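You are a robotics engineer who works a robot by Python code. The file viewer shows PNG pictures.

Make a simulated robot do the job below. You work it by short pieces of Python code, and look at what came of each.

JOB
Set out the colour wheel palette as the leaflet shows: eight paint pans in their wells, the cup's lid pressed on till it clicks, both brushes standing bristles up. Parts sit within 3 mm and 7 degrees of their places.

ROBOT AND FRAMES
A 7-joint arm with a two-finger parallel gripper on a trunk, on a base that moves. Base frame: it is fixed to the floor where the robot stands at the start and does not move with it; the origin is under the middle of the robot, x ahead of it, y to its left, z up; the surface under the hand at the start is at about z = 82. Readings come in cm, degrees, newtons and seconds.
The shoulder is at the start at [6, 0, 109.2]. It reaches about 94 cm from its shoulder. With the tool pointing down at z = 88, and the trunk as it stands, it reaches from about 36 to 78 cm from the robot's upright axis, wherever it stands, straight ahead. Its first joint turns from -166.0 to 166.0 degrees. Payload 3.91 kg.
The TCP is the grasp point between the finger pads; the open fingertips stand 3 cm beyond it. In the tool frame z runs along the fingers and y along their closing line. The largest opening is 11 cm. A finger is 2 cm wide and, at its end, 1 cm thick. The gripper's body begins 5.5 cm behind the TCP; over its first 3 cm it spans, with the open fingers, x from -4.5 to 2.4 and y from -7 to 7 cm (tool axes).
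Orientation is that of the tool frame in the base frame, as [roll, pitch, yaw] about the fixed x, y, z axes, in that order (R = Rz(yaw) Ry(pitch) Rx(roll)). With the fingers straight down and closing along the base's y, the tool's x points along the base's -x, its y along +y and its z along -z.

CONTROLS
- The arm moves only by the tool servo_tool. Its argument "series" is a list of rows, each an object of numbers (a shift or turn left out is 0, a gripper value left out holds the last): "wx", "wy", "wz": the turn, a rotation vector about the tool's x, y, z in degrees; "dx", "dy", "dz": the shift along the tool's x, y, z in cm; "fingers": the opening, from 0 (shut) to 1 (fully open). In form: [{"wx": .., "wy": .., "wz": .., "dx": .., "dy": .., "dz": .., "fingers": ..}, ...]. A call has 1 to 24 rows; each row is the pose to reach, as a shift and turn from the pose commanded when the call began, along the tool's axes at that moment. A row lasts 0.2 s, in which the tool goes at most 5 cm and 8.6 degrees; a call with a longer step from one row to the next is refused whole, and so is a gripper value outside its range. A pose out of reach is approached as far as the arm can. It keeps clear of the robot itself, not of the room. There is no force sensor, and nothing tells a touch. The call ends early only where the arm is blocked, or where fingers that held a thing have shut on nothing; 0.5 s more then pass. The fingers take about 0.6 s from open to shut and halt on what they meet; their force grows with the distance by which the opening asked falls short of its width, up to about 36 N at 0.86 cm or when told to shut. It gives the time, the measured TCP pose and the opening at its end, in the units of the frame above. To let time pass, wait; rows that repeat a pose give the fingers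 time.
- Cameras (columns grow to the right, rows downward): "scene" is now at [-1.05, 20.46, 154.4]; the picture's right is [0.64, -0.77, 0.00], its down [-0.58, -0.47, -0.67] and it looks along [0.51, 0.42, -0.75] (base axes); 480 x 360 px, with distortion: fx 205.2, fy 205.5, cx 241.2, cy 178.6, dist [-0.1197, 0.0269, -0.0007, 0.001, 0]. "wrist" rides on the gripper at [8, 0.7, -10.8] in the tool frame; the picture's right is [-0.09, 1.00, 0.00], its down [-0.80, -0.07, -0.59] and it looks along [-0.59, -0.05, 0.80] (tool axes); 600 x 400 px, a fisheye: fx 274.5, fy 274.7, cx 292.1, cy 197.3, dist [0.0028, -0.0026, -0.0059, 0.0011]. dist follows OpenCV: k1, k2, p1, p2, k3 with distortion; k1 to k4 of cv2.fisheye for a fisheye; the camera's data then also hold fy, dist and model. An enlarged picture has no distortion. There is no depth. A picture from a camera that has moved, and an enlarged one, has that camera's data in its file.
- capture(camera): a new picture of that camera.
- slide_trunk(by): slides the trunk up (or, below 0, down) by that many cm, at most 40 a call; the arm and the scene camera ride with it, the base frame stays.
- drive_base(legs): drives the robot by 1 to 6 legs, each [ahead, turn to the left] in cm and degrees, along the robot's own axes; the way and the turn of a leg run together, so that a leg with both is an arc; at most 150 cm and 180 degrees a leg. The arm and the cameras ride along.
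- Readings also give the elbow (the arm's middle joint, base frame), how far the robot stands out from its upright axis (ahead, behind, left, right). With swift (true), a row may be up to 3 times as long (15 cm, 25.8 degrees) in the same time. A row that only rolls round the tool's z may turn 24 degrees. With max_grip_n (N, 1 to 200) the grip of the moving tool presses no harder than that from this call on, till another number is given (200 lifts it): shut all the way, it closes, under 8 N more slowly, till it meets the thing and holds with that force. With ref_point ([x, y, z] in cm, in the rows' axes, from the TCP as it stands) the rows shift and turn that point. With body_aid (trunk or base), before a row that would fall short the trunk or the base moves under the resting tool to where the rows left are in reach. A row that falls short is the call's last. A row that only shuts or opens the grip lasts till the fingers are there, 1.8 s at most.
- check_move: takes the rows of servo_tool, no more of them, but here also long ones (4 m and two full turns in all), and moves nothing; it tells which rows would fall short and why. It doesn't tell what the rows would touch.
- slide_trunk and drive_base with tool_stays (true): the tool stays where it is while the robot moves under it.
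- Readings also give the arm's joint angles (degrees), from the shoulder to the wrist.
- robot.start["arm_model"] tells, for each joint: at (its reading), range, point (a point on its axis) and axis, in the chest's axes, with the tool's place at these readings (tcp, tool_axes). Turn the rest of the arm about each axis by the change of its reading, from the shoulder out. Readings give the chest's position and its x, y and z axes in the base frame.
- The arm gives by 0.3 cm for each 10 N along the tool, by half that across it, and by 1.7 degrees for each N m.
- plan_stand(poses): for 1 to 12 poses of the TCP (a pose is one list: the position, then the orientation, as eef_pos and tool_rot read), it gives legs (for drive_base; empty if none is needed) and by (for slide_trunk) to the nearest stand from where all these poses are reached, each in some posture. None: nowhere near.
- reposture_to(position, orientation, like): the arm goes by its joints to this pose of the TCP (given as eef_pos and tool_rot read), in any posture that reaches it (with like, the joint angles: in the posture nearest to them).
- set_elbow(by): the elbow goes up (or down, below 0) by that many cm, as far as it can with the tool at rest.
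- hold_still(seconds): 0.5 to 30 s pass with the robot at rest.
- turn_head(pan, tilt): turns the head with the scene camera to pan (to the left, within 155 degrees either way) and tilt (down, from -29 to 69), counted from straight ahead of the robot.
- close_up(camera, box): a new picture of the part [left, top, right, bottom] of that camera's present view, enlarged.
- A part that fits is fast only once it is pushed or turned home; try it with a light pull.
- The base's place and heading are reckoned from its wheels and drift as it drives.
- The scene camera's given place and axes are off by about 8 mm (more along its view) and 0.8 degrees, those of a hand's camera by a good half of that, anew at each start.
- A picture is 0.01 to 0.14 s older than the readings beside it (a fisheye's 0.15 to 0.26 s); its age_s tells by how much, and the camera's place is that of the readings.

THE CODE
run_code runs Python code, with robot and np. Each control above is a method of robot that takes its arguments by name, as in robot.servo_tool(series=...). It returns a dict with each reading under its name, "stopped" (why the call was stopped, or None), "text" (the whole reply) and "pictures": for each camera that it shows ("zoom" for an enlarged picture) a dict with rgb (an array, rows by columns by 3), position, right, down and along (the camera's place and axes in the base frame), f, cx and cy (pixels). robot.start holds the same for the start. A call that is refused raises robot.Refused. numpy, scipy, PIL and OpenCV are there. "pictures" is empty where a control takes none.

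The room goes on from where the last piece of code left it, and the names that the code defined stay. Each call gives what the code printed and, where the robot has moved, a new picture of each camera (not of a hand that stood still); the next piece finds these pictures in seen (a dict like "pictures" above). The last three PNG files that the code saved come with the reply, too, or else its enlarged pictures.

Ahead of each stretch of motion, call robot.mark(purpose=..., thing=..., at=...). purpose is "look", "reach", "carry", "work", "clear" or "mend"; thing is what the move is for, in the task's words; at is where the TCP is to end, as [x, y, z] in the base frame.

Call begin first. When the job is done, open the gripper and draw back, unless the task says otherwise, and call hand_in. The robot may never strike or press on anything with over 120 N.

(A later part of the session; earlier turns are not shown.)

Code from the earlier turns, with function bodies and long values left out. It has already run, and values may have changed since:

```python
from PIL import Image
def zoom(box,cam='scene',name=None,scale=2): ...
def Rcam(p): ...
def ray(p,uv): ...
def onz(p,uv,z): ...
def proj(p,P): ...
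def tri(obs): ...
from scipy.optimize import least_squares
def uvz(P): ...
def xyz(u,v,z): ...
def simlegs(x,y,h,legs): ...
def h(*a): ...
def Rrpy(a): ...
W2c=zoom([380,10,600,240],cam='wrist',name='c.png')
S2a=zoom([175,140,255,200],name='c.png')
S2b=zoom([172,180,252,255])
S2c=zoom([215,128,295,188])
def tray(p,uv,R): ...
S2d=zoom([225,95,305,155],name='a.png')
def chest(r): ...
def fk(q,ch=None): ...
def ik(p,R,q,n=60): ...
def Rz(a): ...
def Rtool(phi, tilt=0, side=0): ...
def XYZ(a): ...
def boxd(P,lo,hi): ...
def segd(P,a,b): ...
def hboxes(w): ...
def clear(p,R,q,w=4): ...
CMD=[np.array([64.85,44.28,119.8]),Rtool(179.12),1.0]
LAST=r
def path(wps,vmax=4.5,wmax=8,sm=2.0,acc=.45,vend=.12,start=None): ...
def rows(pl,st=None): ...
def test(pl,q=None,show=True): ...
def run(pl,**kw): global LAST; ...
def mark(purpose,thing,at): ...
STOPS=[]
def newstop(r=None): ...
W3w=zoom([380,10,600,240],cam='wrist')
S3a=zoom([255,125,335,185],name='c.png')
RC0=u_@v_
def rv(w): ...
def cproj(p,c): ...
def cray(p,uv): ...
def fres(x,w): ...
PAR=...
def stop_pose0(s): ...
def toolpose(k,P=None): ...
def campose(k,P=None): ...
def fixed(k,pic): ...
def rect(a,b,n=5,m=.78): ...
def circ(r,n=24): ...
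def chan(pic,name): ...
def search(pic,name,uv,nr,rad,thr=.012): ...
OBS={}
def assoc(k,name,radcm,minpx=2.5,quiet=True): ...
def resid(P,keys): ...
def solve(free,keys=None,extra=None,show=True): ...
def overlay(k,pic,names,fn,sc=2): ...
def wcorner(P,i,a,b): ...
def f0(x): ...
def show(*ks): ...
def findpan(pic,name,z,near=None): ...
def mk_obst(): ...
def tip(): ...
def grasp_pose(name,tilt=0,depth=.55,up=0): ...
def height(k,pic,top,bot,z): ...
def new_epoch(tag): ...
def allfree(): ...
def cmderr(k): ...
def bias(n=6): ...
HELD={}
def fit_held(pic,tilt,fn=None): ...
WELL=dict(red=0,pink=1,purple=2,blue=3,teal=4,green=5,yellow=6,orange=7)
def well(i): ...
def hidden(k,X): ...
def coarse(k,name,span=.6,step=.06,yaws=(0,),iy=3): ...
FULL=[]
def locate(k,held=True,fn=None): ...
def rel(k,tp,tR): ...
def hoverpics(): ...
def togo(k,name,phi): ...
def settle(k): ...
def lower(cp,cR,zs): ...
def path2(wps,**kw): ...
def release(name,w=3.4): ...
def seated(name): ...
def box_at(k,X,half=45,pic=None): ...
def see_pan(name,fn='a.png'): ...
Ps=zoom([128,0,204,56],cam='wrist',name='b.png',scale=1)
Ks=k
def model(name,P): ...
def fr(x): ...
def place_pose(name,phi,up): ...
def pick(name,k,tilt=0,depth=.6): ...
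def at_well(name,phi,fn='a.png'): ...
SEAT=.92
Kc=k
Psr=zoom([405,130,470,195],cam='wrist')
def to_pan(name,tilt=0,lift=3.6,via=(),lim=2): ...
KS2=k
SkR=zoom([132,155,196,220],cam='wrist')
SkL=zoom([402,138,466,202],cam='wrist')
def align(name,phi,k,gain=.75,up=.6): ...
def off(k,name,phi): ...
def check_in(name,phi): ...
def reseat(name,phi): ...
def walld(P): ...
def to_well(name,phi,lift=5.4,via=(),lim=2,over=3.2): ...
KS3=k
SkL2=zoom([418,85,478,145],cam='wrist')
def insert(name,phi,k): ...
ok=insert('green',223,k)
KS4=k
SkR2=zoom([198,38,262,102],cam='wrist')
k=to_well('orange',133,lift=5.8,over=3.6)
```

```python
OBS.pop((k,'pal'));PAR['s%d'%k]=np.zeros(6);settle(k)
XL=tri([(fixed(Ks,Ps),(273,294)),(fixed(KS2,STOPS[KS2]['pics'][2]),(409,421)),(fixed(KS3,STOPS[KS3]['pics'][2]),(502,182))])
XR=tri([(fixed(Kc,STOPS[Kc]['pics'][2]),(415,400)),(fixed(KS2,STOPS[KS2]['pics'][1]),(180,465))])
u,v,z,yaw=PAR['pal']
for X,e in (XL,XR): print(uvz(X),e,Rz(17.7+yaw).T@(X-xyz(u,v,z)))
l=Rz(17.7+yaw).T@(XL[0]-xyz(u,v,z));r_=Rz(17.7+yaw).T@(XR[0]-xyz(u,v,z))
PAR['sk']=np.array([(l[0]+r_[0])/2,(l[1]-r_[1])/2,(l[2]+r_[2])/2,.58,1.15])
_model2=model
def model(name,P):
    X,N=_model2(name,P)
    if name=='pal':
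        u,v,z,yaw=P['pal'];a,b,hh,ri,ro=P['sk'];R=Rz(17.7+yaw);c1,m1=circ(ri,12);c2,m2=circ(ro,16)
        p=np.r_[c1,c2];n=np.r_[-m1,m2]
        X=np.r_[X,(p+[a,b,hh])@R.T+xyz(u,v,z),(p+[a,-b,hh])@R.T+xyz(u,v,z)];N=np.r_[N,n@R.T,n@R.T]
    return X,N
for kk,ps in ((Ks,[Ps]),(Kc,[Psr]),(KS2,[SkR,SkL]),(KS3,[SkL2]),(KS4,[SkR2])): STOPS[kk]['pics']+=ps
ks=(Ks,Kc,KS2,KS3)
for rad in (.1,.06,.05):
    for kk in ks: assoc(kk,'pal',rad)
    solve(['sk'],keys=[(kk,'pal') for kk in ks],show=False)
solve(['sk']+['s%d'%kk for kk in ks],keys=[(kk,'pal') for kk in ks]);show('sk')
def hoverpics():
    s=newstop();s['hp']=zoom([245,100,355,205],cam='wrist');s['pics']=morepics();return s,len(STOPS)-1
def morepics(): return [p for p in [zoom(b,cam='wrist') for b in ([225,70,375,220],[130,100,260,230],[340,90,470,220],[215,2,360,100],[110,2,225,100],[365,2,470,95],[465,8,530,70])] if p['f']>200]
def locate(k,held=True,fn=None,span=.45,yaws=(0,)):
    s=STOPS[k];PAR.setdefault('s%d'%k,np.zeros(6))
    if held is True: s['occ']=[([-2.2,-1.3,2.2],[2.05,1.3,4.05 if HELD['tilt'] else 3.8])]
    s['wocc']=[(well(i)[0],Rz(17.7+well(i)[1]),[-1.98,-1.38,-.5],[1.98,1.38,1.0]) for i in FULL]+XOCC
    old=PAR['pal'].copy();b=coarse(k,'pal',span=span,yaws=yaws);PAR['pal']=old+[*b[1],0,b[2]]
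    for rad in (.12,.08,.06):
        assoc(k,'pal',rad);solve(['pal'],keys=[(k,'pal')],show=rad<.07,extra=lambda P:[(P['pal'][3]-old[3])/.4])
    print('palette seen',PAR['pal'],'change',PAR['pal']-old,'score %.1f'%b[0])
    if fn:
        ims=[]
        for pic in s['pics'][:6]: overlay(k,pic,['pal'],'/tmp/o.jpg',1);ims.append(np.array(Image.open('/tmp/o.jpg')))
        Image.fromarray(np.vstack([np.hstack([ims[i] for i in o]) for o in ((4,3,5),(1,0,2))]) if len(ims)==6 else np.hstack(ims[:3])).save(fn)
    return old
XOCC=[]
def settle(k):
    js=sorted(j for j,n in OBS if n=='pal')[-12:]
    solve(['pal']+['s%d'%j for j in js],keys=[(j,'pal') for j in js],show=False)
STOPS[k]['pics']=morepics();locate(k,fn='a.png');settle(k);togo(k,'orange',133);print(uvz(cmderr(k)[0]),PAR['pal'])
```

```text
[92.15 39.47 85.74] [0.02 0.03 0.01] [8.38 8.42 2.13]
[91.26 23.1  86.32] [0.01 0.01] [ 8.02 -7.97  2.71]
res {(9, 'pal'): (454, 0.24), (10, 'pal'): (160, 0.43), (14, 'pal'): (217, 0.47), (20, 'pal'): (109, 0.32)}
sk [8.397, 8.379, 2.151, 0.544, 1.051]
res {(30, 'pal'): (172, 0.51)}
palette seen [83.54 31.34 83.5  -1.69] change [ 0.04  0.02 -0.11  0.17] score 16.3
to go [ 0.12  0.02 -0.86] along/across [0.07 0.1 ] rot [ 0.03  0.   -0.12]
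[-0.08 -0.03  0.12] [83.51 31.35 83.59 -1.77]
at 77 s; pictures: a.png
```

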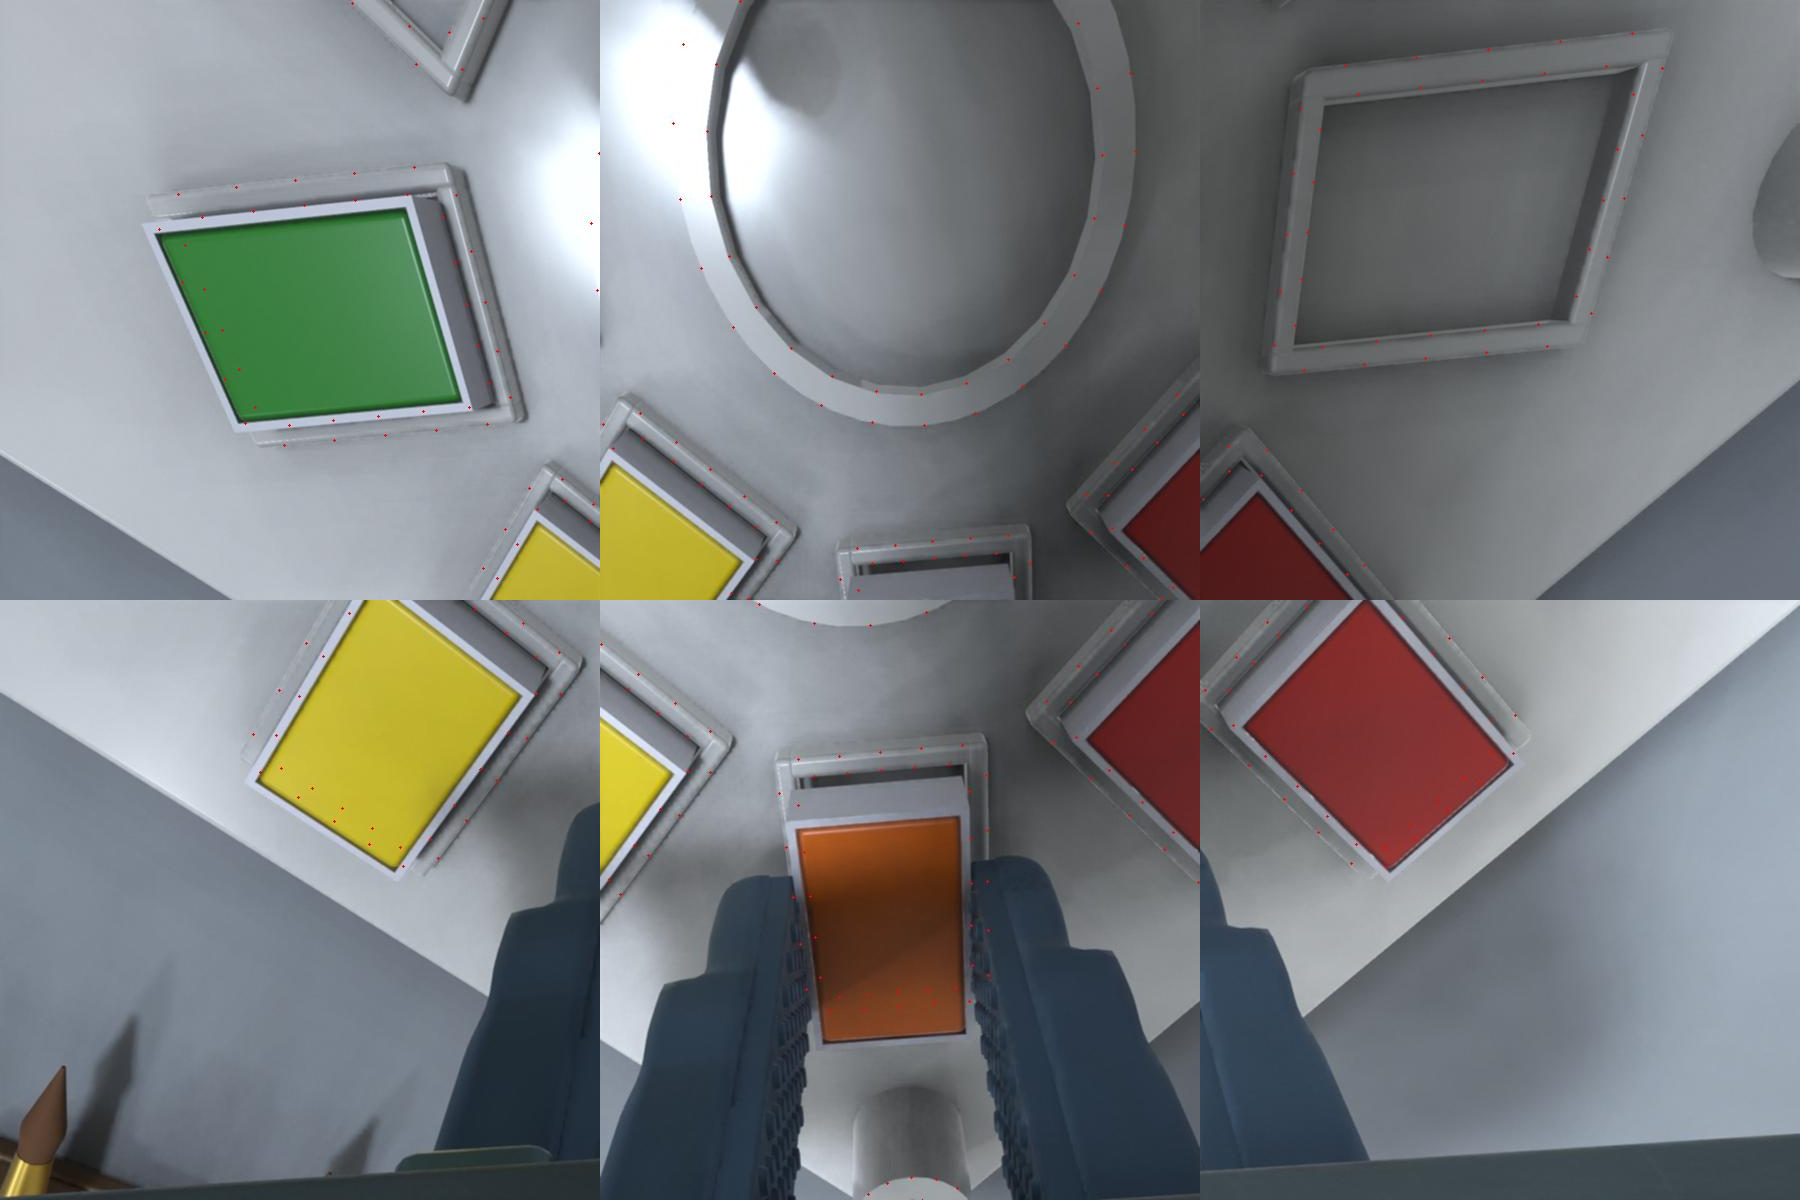

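```python
ok=insert('orange',133,k);print(ok)
```

```text
t 77.8 at [88.1  26.42 87.54] err [-0.11 -0.    0.07] [-0.   -0.    0.13] w 2.35 q [-18.8, 57.1, -23.8, 93.5, 34.5, 36.8, 22.6] trunk 116.38
held: top centre rel. tip [0.11 0.01 0.47] rot [-0.02 -0.95 -0.02] n 52 res 0.03
res {(31, 'pal'): (179, 0.7)}
palette seen [83.57 31.35 83.7  -1.7 ] change [0.06 0.   0.11 0.07] score 15.2
to go [ 0.09 -0.04 -0.44] along/across [0.09 0.03] rot [-0.    0.06 -0.16]
true-cmd [-0.13  0.02  0.02]
t 78.7 at [88.15 26.35 87.01] err [-0.11 -0.05  0.  ] [0.1  0.   0.13] w 2.35 q [-18.6, 57.8, -23.6, 93.0, 34.6, 36.6, 22.6] trunk 116.38
held: top centre rel. tip [0.11 0.01 0.46] rot [-0.03 -0.97 -0.03] n 52 res 0.03
res {(32, 'pal'): (173, 0.65)}
palette seen [83.41 31.32 83.59 -1.82] change [-0.1  -0.03 -0.   -0.05] score 19.2
to go [-0.09  0.03  0.03] along/across [-0.08 -0.05] rot [ 0.06 -0.06 -0.07]
true-cmd [-0.02 -0.03  0.02]
True
at 79 s; pictures: scene, wrist, b.png
```

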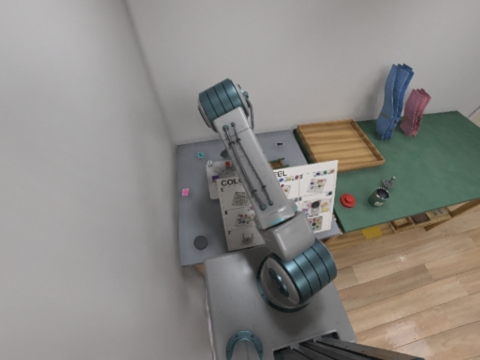

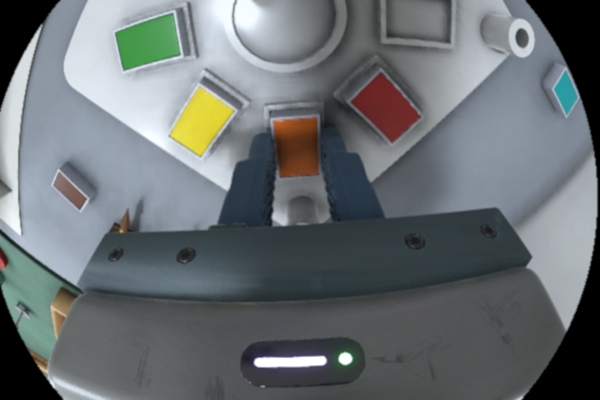

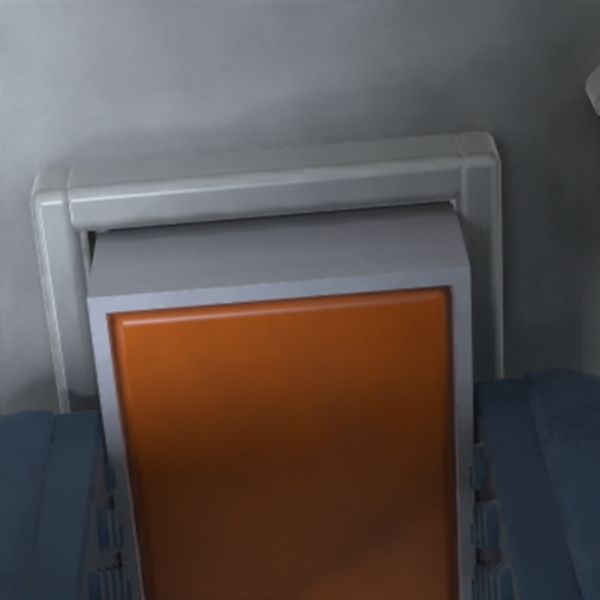

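```python
release('orange paint pan');seated('orange');FULL.append(7)
# scene camera from the pans' first places
ob=[]
for n,pic in (('blue',S2b),('pink',S2a),('teal',S2a),('yellow',S2a),('orange',S2a),('purple',S2c),('red',S3a)):
    x=findpan(pic,n,83.33)[1];ob.append((pic,proj(pic,xyz(x[0],x[1],83.33)),xyz(PAR[n][0],PAR[n][1],83.33)))
Ft=toolpose(0);ob+=[(S2d,h(198,476),Ft[0]+Ft[1]@[.96,5.58,3]),(S2d,h(591,416),Ft[0]+Ft[1]@[.96,-5.58,3])]
def scn(pic,x=None):
    x=SC if x is None else x;q=dict(pic);Rc=Rcam(S2a)@rv(x[3:]);q.update(position=S2a['position']+x[:3],right=Rc[:,0],down=Rc[:,1],along=Rc[:,2]);return q
s_=least_squares(lambda x:np.r_[np.concatenate([proj(scn(p,x),X)-uv for p,uv,X in ob]),x[:3]/1.5,x[3:]/1],np.zeros(6));SC=s_.x;print(SC,s_.fun)
Sc=zoom([120,40,200,150],name='a.png')
Image.fromarray(W2c['rgb'][470:600,490:600]).resize((660,780),Image.LANCZOS).save('b.png')
for nm,R_ in (('width',Rtool(169.4,0)),('width lean',Rtool(169.4,0,-10)),('length',Rtool(259.4,8))):
    g=xyz(79.7,52.6,82.73)-R_@tip();print(nm);test(path([(CMD[0]+[0,0,4],),(g+[0,0,4],R_),(g,)]))
```

```text
t 79.3 at [88.17 26.38 87.  ] err [-0.1  -0.01 -0.01] [0.1  0.   0.03] w 3.46 q [-18.6, 57.8, -23.6, 93.0, 34.6, 36.6, 22.6] trunk 116.38
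held: top centre rel. tip [0.11 0.03 0.48] rot [-0.   -0.75 -0.06] n 52 res 0.01
res {(33, 'pal'): (171, 0.69)}
palette seen [83.43 31.31 83.64 -1.8 ] change [-0.07 -0.04  0.04 -0.01] score 19.8
to go [-0.06 -0.01  0.06] along/across [-0.04 -0.05] rot [ 0.02 -0.07 -0.03]
[-0.58  0.59  0.02  0.69  0.21  0.42] [ 0.12 -0.08 -0.07 -0.13 -0.51  0.69  0.1  -0.02 -0.   -1.58  0.53  0.23 -0.04  0.72  0.08  0.29 -0.16 -0.16 -0.39  0.39  0.01  0.69  0.21  0.42]
width
11 rows; clear {'fing': 12.5, 'body': 14.0, 'cam': 9.5, 'wall': 0.1, 'wrist': 13.2, 'fore': 10.7, 'upper': 16.0, 'wallarm': 1.3} ikerr 0.00 q [-43.28  56.94 -16.57  94.84  26.67  32.15  20.78]
width lean
11 rows; clear {'fing': 12.4, 'body': 12.3, 'cam': 8.4, 'wall': 1.7, 'wrist': 11.5, 'fore': 8.7, 'upper': 16.0, 'wallarm': 5.3} ikerr 0.00 q [-32.47  53.96  -5.93 100.54  34.01  22.84   7.82]
length
21 rows; clear {'fing': 13.9, 'body': 14.3, 'cam': 6.7, 'wall': 2.6, 'wrist': 11.4, 'fore': 8.9, 'upper': 16.0, 'wallarm': 4.5} ikerr 0.00 q [-22.52  54.38   8.25  99.48  -0.83  21.6  -52.42]
at 79 s; pictures: scene, wrist, c.png, a.png, b.png
```

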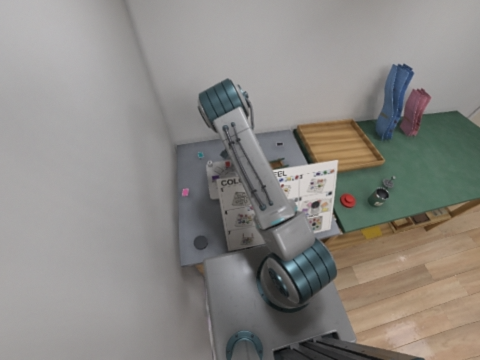

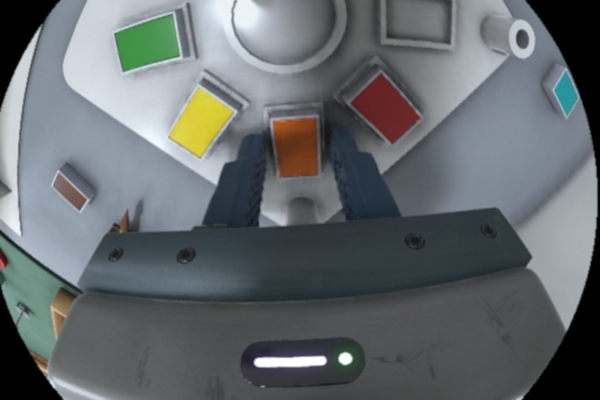

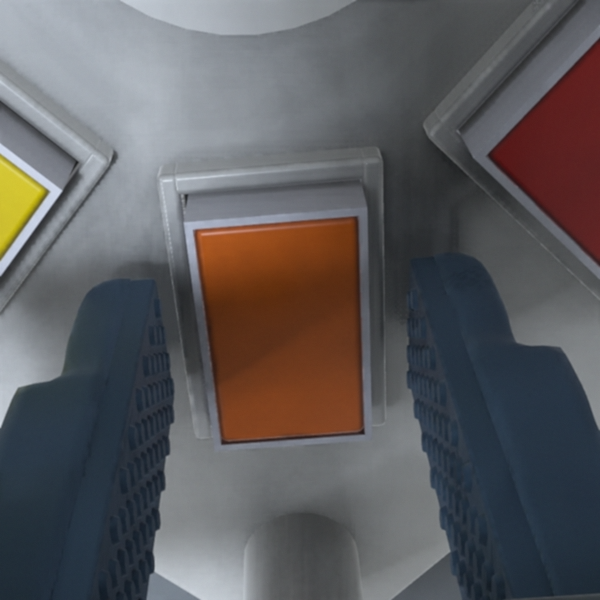

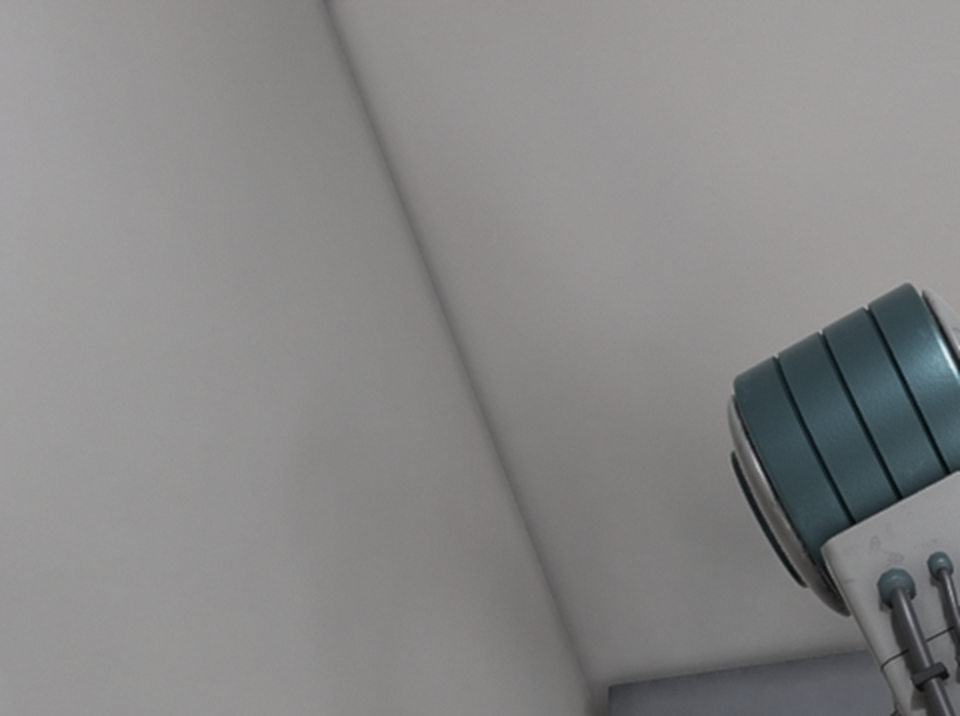

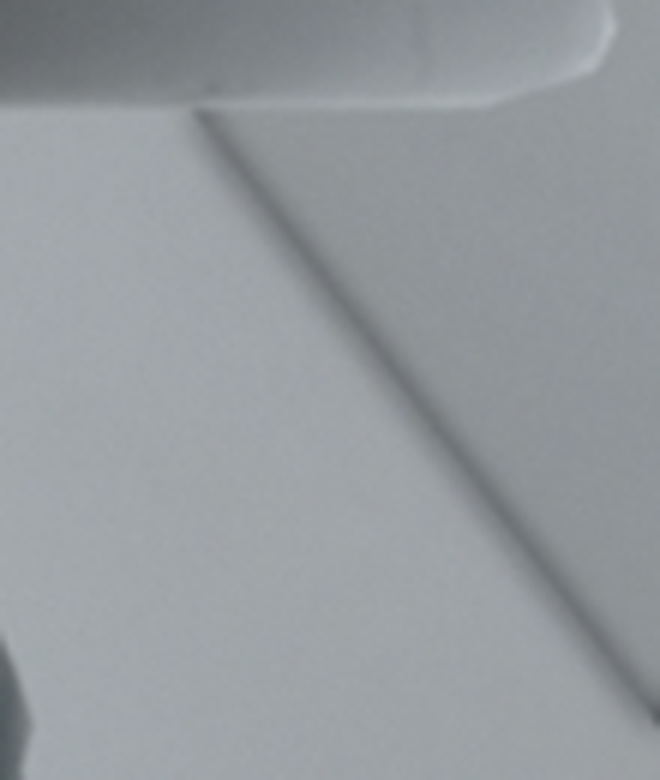

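```python
def az(p,uv): d=uvz(ray(p,uv)[0]);return uvz(p['position'])[:2],d[:2]/np.linalg.norm(d[:2])
L=[az(scn(Sc),h(327,2)),az(scn(Sc),h(560,620)),az(fixed(0,W2c),(490+200/6-.5,470+115/6-.5)),az(fixed(0,W2c),(490+640/6-.5,470+697/6-.5))]
for a in L[:2]:
    for b in L[2:]:
        t=np.linalg.solve(np.c_[a[1],-b[1]],b[0]-a[0]);print(a[0]+t[0]*a[1])
print('table corner',uvz(onz(scn(Sc),h(609,687),81.95)),'near left',uvz(onz(fixed(0,W2c),h(968,58),81.95)),uvz(onz(fixed(1,W3w),h(798,10),81.95)),uvz(onz(fixed(1,W3w),h(798,380),81.95)))
print('skirting',uvz(onz(fixed(0,W2c),h(728,80),0)),uvz(onz(fixed(0,W2c),h(736,5),0)))
```

```text
[112.52  57.08]
[112.63  57.1 ]
[112.91  57.38]
[113.02  57.41]
table corner [111.96  55.2   81.95] near left [48.59 57.39 81.95] [62.49 56.99 81.95] [81.39 56.32 81.95]
skirting [11.89 60.12  0.  ] [ 3.11 60.34  0.  ]
at 79 s; pictures: none, as the robot has not moved
```

```python
def walld(P): Q=uvz(P);return min((61.1-.0345*Q[:,0]-Q[:,1]).min(),(110.7+.035*Q[:,1]-Q[:,0]).min())
CROSS=0
def fit_held(pic,tilt,fn=None):
    R0=Rtool(0,tilt).T@Rz(17.7-CROSS);x=np.r_[tip()+R0@[0,0,.55],0,0,0]
    a,b=PAR['pan'][1:3];P,N=rect(a,b,13,.88);N=-N;Tg=np.cross(N,[0,0,1.]);c=PAR['he'][:3];Rc=RC0@rv(PAR['he'][3:])
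    pr=lambda x,P:cproj(pic,(P@(rv(x[3:])@R0).T+x[:3]-c)@Rc)
    for rad in (25,10,4):
        uv=pr(x,P);tg=pr(x,P+.01*Tg)-uv;nn=pr(x,P+.01*N)-uv;nr=np.c_[-tg[:,1],tg[:,0]];nr/=np.linalg.norm(nr,axis=1)[:,None];nr*=np.sign((nr*nn).sum(1))[:,None]
        q,ok=search(pic,'pan',uv,nr,rad)
        f=lambda x:np.r_[((pr(x,P)-q)*nr).sum(1)[ok],x[3:]/[.3,2,1]]
        s=least_squares(lambda d:f(x+d),0*x,loss='soft_l1');x=x+s.x
    HELD.update(p=x[:3],R=rv(x[3:])@R0,tilt=tilt,R0=R0,w=x[3:])
    print('held: top centre rel. tip',R0.T@(x[:3]-tip()),'rot',x[3:],'n',ok.sum(),'res %.2f'%np.median(np.abs(s.fun)))
    return x
def grasp_pose(name,tilt=0,depth=.55,up=0):
    u,v,a=PAR[name];R=Rtool(a+CROSS,tilt);return xyz(u,v,PAR['pan'][0]-depth+up)-R@tip(),R
def place_pose(name,phi,up):
    c,a=well(WELL[name]);a+=180*round((phi-CROSS-a)/180)
    R=Rz(17.7+a)@HELD['R'].T if np.abs(HELD['w']).max()>2.2 else Rtool(a+CROSS,HELD['tilt'])
    return c+[0,0,SEAT+up]-R@HELD['p'],R
CROSS=90
g,Rg=grasp_pose('pink',13,.55)
pl=path2([(CMD[0]+[0,0,3.8],),(g+XYZ([2,-6,5.2]),Rtool(250,13),4.7),(g+XYZ([0,-.5,4]),Rg),(g+[0,0,2.2],)],sm=2.2,wmax=8.4);q,m=test(pl);test([[g,Rg,4.7/11]],q)
assert min(m.values())>1.8
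mark('reach','pink paint pan',g);run(pl);k=see_pan('pink');print(LAST['stands out'])
```

```text
21 rows; clear {'fing': 13.2, 'body': 11.9, 'cam': 7.0, 'wall': 2.4, 'wrist': 10.3, 'fore': 8.4, 'upper': 16.0, 'wallarm': 5.5} ikerr 0.00 q [-16.76  51.59  13.36 102.9    0.85  18.87 -56.52]
1 rows; clear {'fing': 15.2, 'body': 14.1, 'cam': 10.4, 'wall': 2.4, 'wrist': 11.5, 'fore': 7.7, 'upper': 16.8, 'wallarm': 5.5} ikerr 0.00 q [-16.96  54.4   13.07 102.     0.6   17.   -56.8 ]
t 83.8 at [79.59 51.85 87.92] err [ 0.01 -0.09  0.02] [0.01 0.4  0.06] w 4.75 q [-16.6, 51.7, 13.5, 102.8, -0.2, 19.1, -55.5] trunk 116.39
res {(34, 'pink'): (56, 0.52)}
pink [ 79.59  52.73 169.36] change [-0.12  0.12 -0.  ] (3.31, 2.11)
dz of stop 0.09071868022146756 true-cmd [-0.06  0.    0.09]
[57.8, 25.4, 30.8, 25.8]
at 84 s; pictures: scene, wrist, a.png
```

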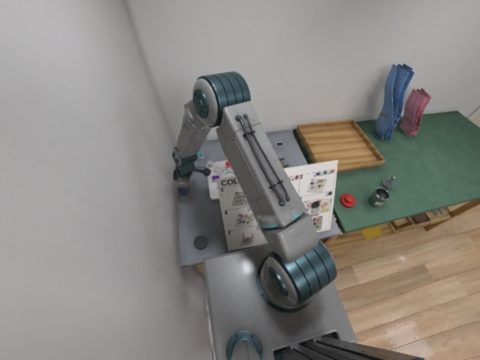

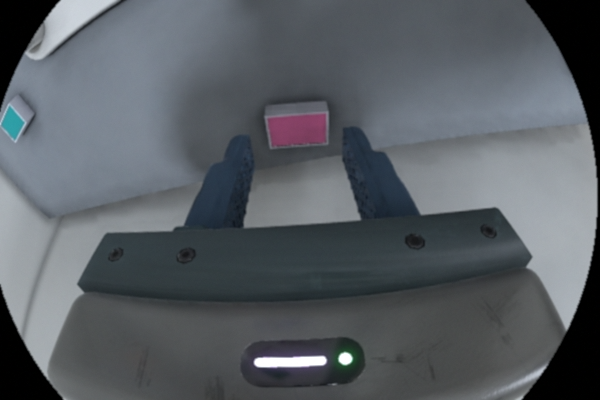

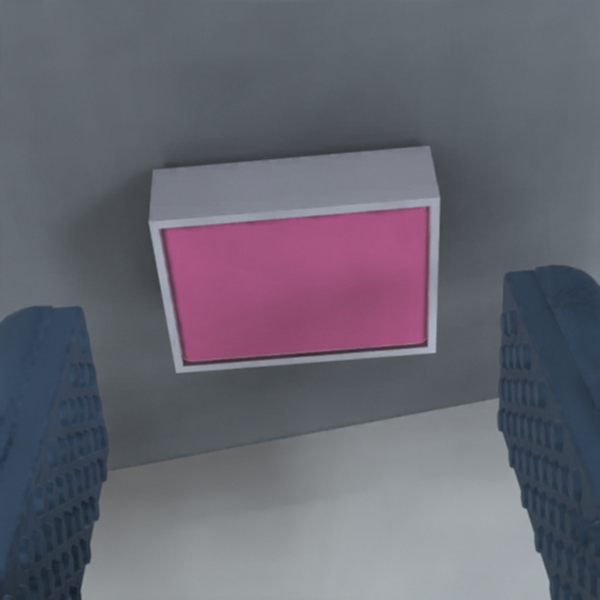

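```python
def pick(name,k,tilt=0,depth=.6):
    g,Rg=grasp_pose(name,tilt,depth);g=g-.6*cmderr(k)[0]
    mark('reach',name+' paint pan',g)
    run(path([(g,Rg)],vmax=2.2)+[[g,Rg,0.]],max_grip_n=12)
    assert abs(LAST['grip_width']-(3.55 if CROSS else 2.35))<.15
    fit_held(zoom([245,100,355,205],cam='wrist'),tilt)
_locate=locate
def locate(k,held=True,**kw):
    if held is True and CROSS: STOPS[k]['occ']=[([-1.7,-1.9,2.1],[1.55,1.9,4.05])];held=False
    return _locate(k,held,**kw)
pick('pink',k,13,.55)
k=to_well('pink',313,lift=4.4,over=3.4)
```

```text
t 86.1 at [79.38 52.1  85.59] err [-0.14 -0.02 -0.06] [-0.08 -0.    0.1 ] w 3.53 q [-16.8, 54.6, 13.5, 102.2, -0.5, 16.6, -55.6] trunk 116.39
held: top centre rel. tip [-0.01 -0.13  0.58] rot [-0.07 -1.14  0.3 ] n 52 res 0.03
14 rows; clear {'fing': 13.9, 'body': 13.2, 'cam': 10.6, 'wall': 2.2, 'wrist': 11.3, 'fore': 8.1, 'upper': 12.6, 'wallarm': 5.3} ikerr 0.01 q [  10.33   63.21   28.65   82.31  -20.62   48.2  -113.44]
t 89.3 at [88.98 35.38 87.46] err [ 0.08  0.01 -0.12] [ 0.17 -0.1   0.29] w 3.53 q [9.5, 62.9, 27.2, 82.3, -18.7, 47.8, -114.5] trunk 116.37
held: top centre rel. tip [-0.   -0.11  0.6 ] rot [-0.17 -1.05  0.21] n 52 res 0.17
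res {(35, 'pal'): (169, 0.34)}
palette seen [83.54 31.42 83.46 -1.81] change [ 0.05  0.09 -0.14 -0.01] score 16.0
to go [ 0.04  0.01 -0.81] along/across [ 0.04 -0.02] rot [-0.16  0.04 -0.33]
true-cmd [-0.03 -0.04  0.05]
at 89 s; pictures: scene, wrist, a.png, b.png
```

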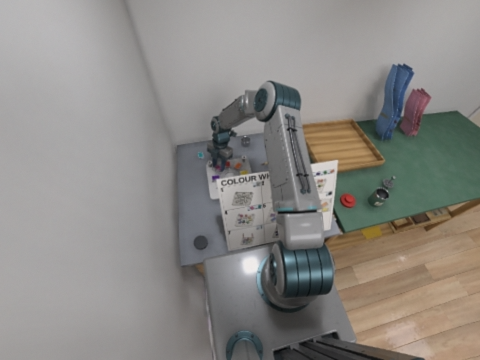

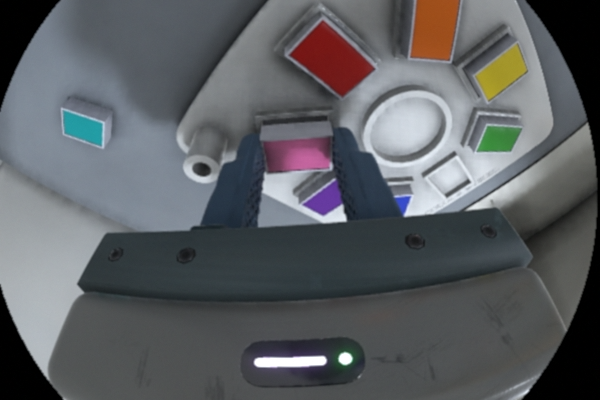

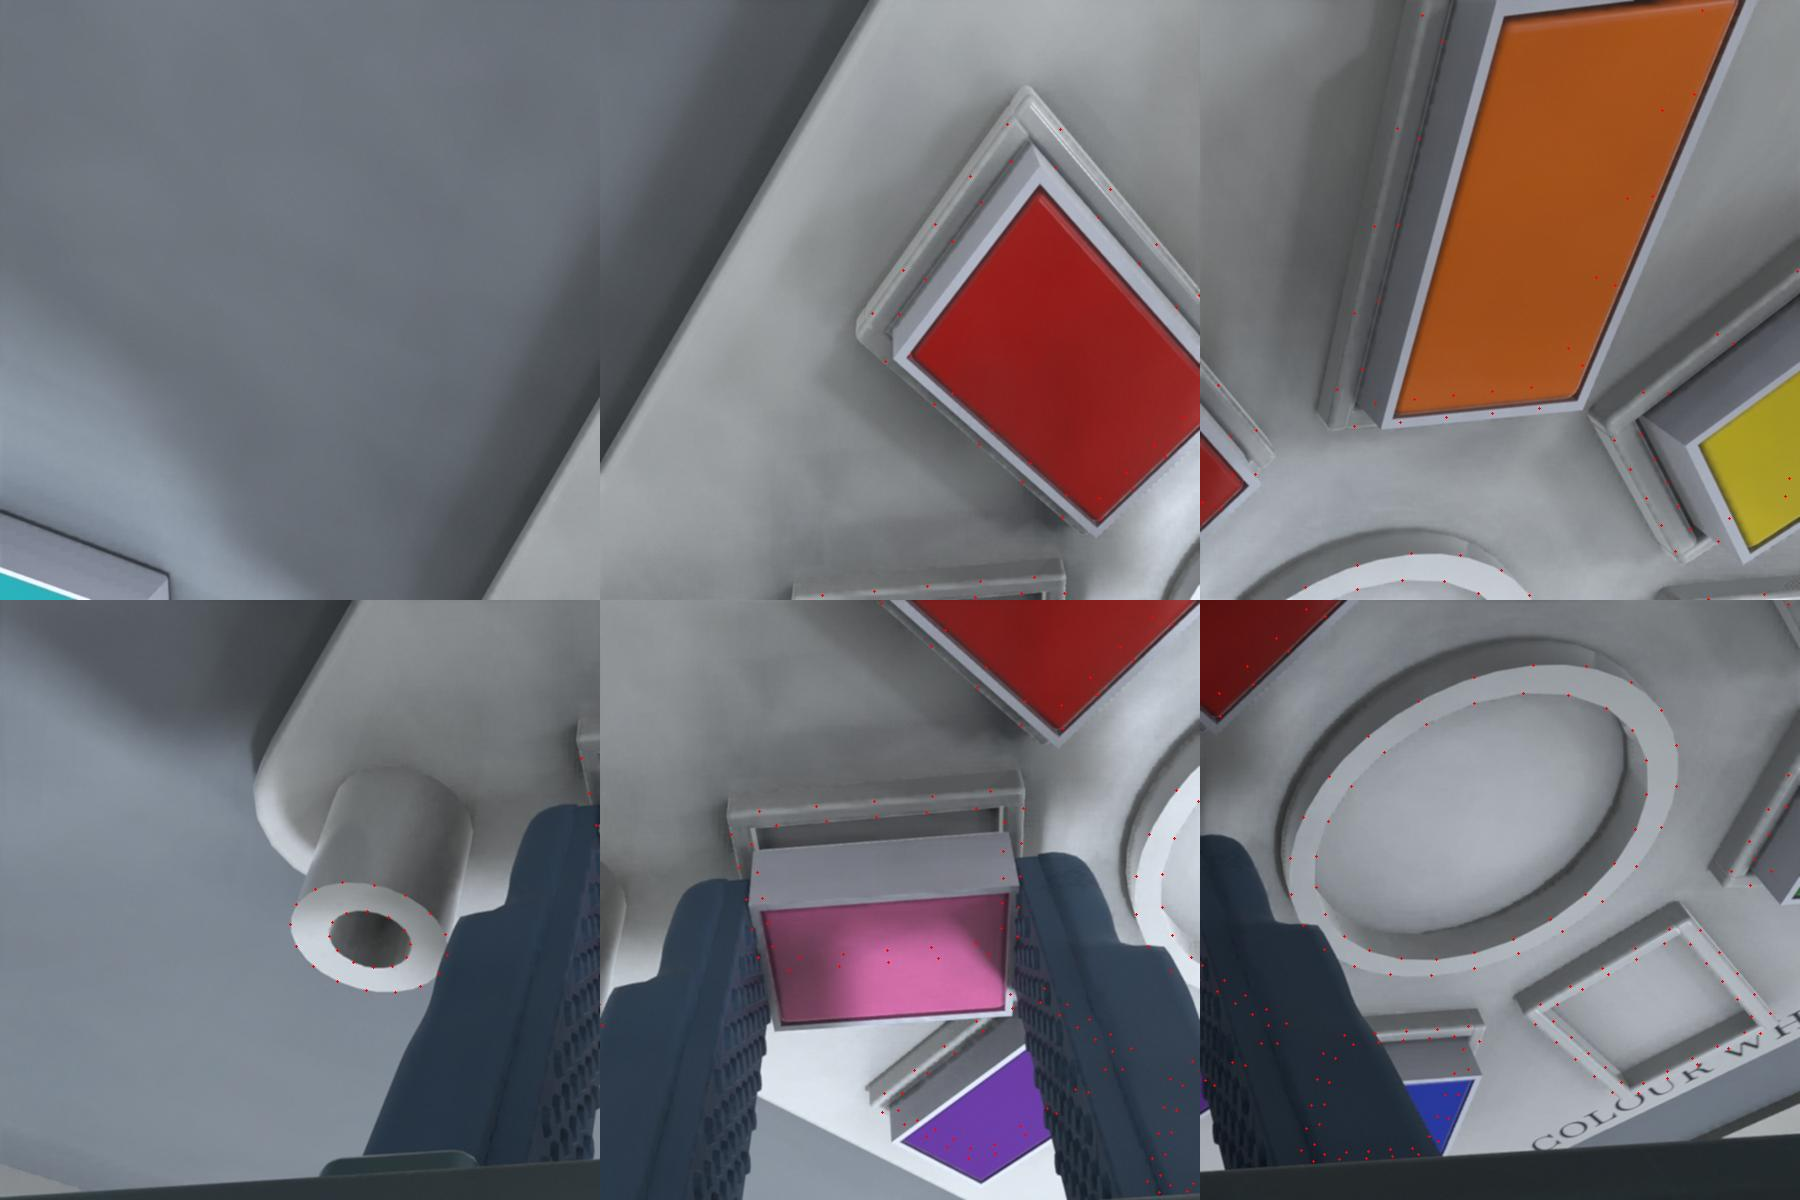

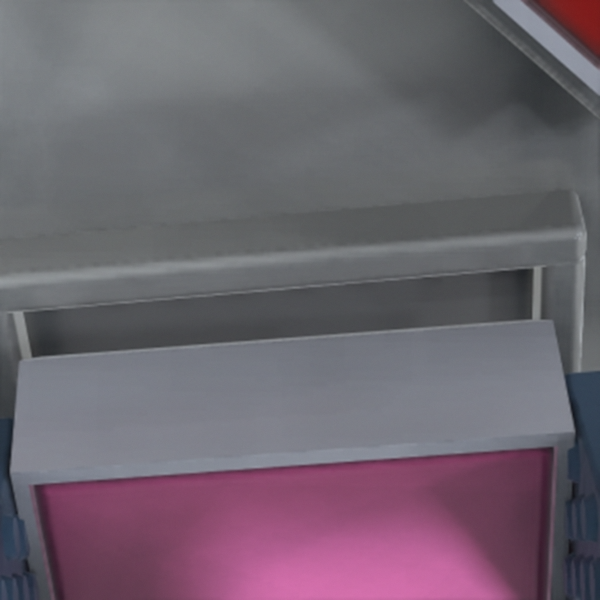

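```python
ok=insert('pink',313,k);print(ok)
```

```text
t 90.3 at [88.8  35.42 86.86] err [-0.13  0.04  0.08] [ 0.17 -0.1   0.31] w 3.53 q [9.4, 63.6, 27.0, 82.2, -19.0, 47.2, -114.5] trunk 116.37
held: top centre rel. tip [-0.01 -0.11  0.6 ] rot [-0.16 -1.06  0.21] n 52 res 0.17
res {(36, 'pal'): (144, 0.39)}
palette seen [83.48 31.35 83.5  -1.82] change [-0.01  0.   -0.08 -0.04] score 16.0
to go [ 0.08 -0.05 -0.1 ] along/across [ 0.02 -0.09] rot [-0.25  0.03 -0.33]
true-cmd [-0.1   0.02  0.14]
True
at 90 s; pictures: scene, wrist, b.png
```

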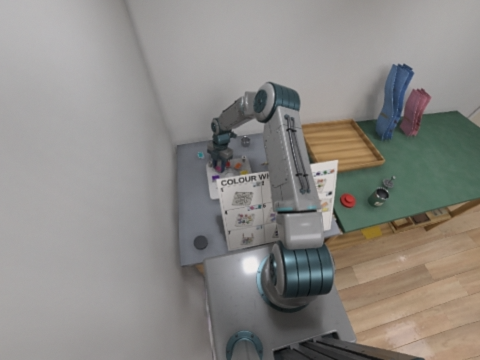

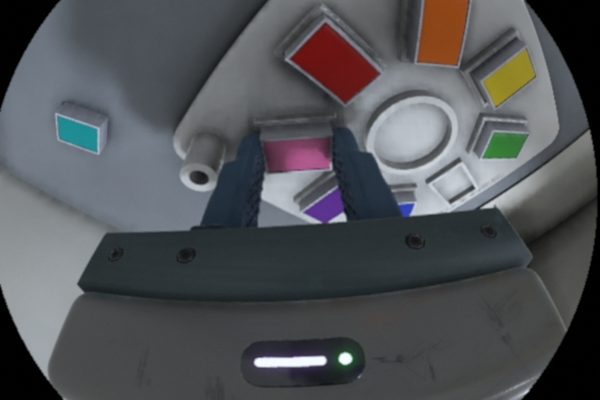

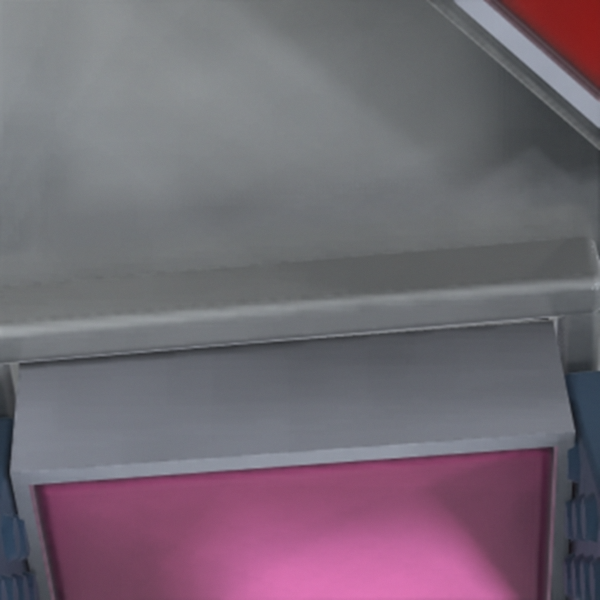

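```python
release('pink paint pan',4.4);seated('pink');FULL.append(1)
g,Rg=grasp_pose('teal',0,.6)
pl=path2([(CMD[0]+[0,0,4.2],),(g+XYZ([-2,-1.4,4.8]),Rg,4.8),(g+[0,0,2.2],)],sm=2.2)
for i in range(2): pl[i][2]=CMD[2]
q,m=test(pl);test([[g,Rg,4.8/11]],q);print(robot.check_move(series=rows(pl+[[g,Rg,.4]]))['text'])
assert min(m.values())>2
mark('reach','teal paint pan',g);run(pl);k=see_pan('teal')
```

```text
t 90.9 at [88.95 35.42 86.69] err [ 0.02  0.05 -0.09] [ 0.   -0.1   0.02] w 4.43 q [9.4, 63.8, 27.0, 81.9, -19.1, 47.4, -114.7] trunk 116.37
held: top centre rel. tip [ 0.06 -0.16  0.64] rot [-0.26 -0.46  0.17] n 52 res 0.26
res {(37, 'pal'): (128, 0.42)}
palette seen [83.37 31.48 83.57 -1.83] change [-0.12  0.13  0.   -0.07] score 13.9
to go [0.02 0.05 0.  ] along/across [0.05 0.02] rot [-0.17  0.05  0.08]
10 rows; clear {'fing': 16.2, 'body': 17.6, 'cam': 24.3, 'wall': 5.1, 'wrist': 21.6, 'fore': 9.4, 'upper': 6.6, 'wallarm': 6.3} ikerr 0.01 q [-10.86  75.02  13.69  46.06 -15.28  60.22 -78.17]
1 rows; clear {'fing': 27.7, 'body': 26.7, 'cam': 30.8, 'wall': 5.1, 'wrist': 29.8, 'fore': 7.9, 'upper': 5.2, 'wallarm': 6.3} ikerr 0.00 q [-11.05  77.51  13.54  44.52 -15.43  59.24 -78.28]
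every row is in reach
t 93.3 at [100.37  43.14  87.93] err [-0.06 -0.17  0.  ] [-0.1 -0.1 -0.1] w 4.83 q [-10.6, 75.0, 14.1, 46.2, -15.6, 60.2, -78.3] trunk 116.37
res {(38, 'teal'): (56, 0.15)}
teal [100.48  43.39 189.27] change [ 0.06  0.07 -0.23] (3.31, 2.09)
dz of stop -0.02364444785922875 true-cmd [-0.11 -0.07  0.03]
at 93 s; pictures: scene, wrist, c.png, a.png
```

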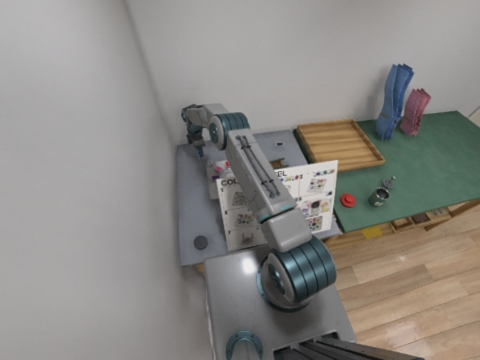

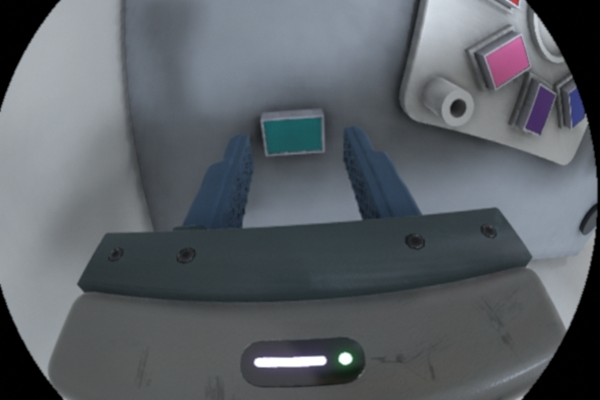

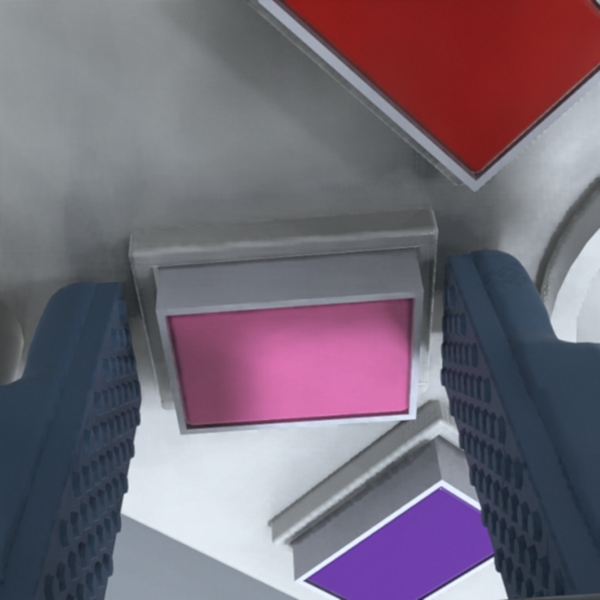

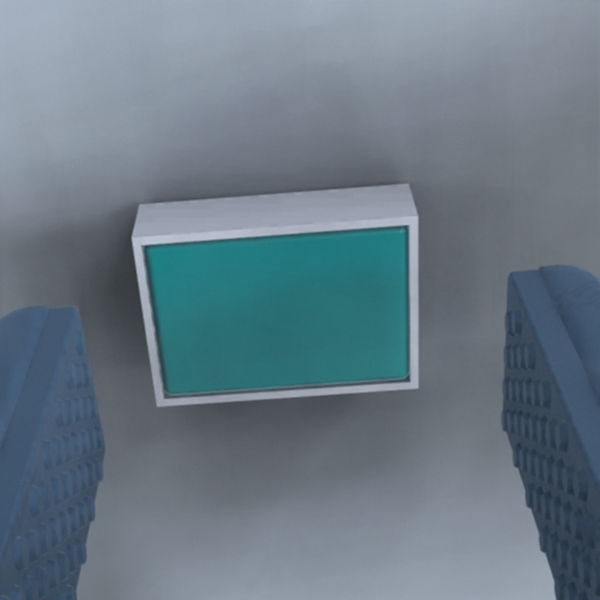

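```python
pick('teal',k,0,.6)
k=to_well('teal',268,lift=6,over=3.4)
```

```text
t 95.7 at [100.34  43.36  85.58] err [-0.21 -0.05 -0.13] [-0.1  -0.1   0.07] w 3.54 q [-10.9, 78.0, 13.9, 43.8, -15.7, 59.6, -78.1] trunk 116.37
held: top centre rel. tip [-0.01 -0.03  0.63] rot [-0.1  -1.76  0.16] n 52 res 0.16
13 rows; clear {'fing': 5.4, 'body': 5.7, 'cam': 9.4, 'wall': 5.0, 'wrist': 6.8, 'fore': 5.4, 'upper': 5.9, 'wallarm': 6.2} ikerr 0.01 q [ -3.28  45.86   7.2  116.58 -16.5   18.48 -65.06]
t 98.6 at [76.82 31.48 87.67] err [ 0.05 -0.1   0.07] [-0.1  -0.2  -0.18] w 3.54 q [-2.5, 45.9, 7.9, 116.5, -17.1, 18.7, -64.9] trunk 116.37
held: top centre rel. tip [-0.   -0.03  0.64] rot [-0.04 -1.76  0.18] n 52 res 0.15
res {(39, 'pal'): (113, 0.52)}
palette seen [83.54 31.41 83.53 -1.77] change [ 0.05  0.05 -0.05  0.01] score 12.4
to go [ 0.02  0.   -0.82] along/across [-0.02 -0.  ] rot [-0.01  0.28  0.16]
true-cmd [ 0.02 -0.03  0.07]
at 99 s; pictures: scene, wrist, a.png, b.png
```

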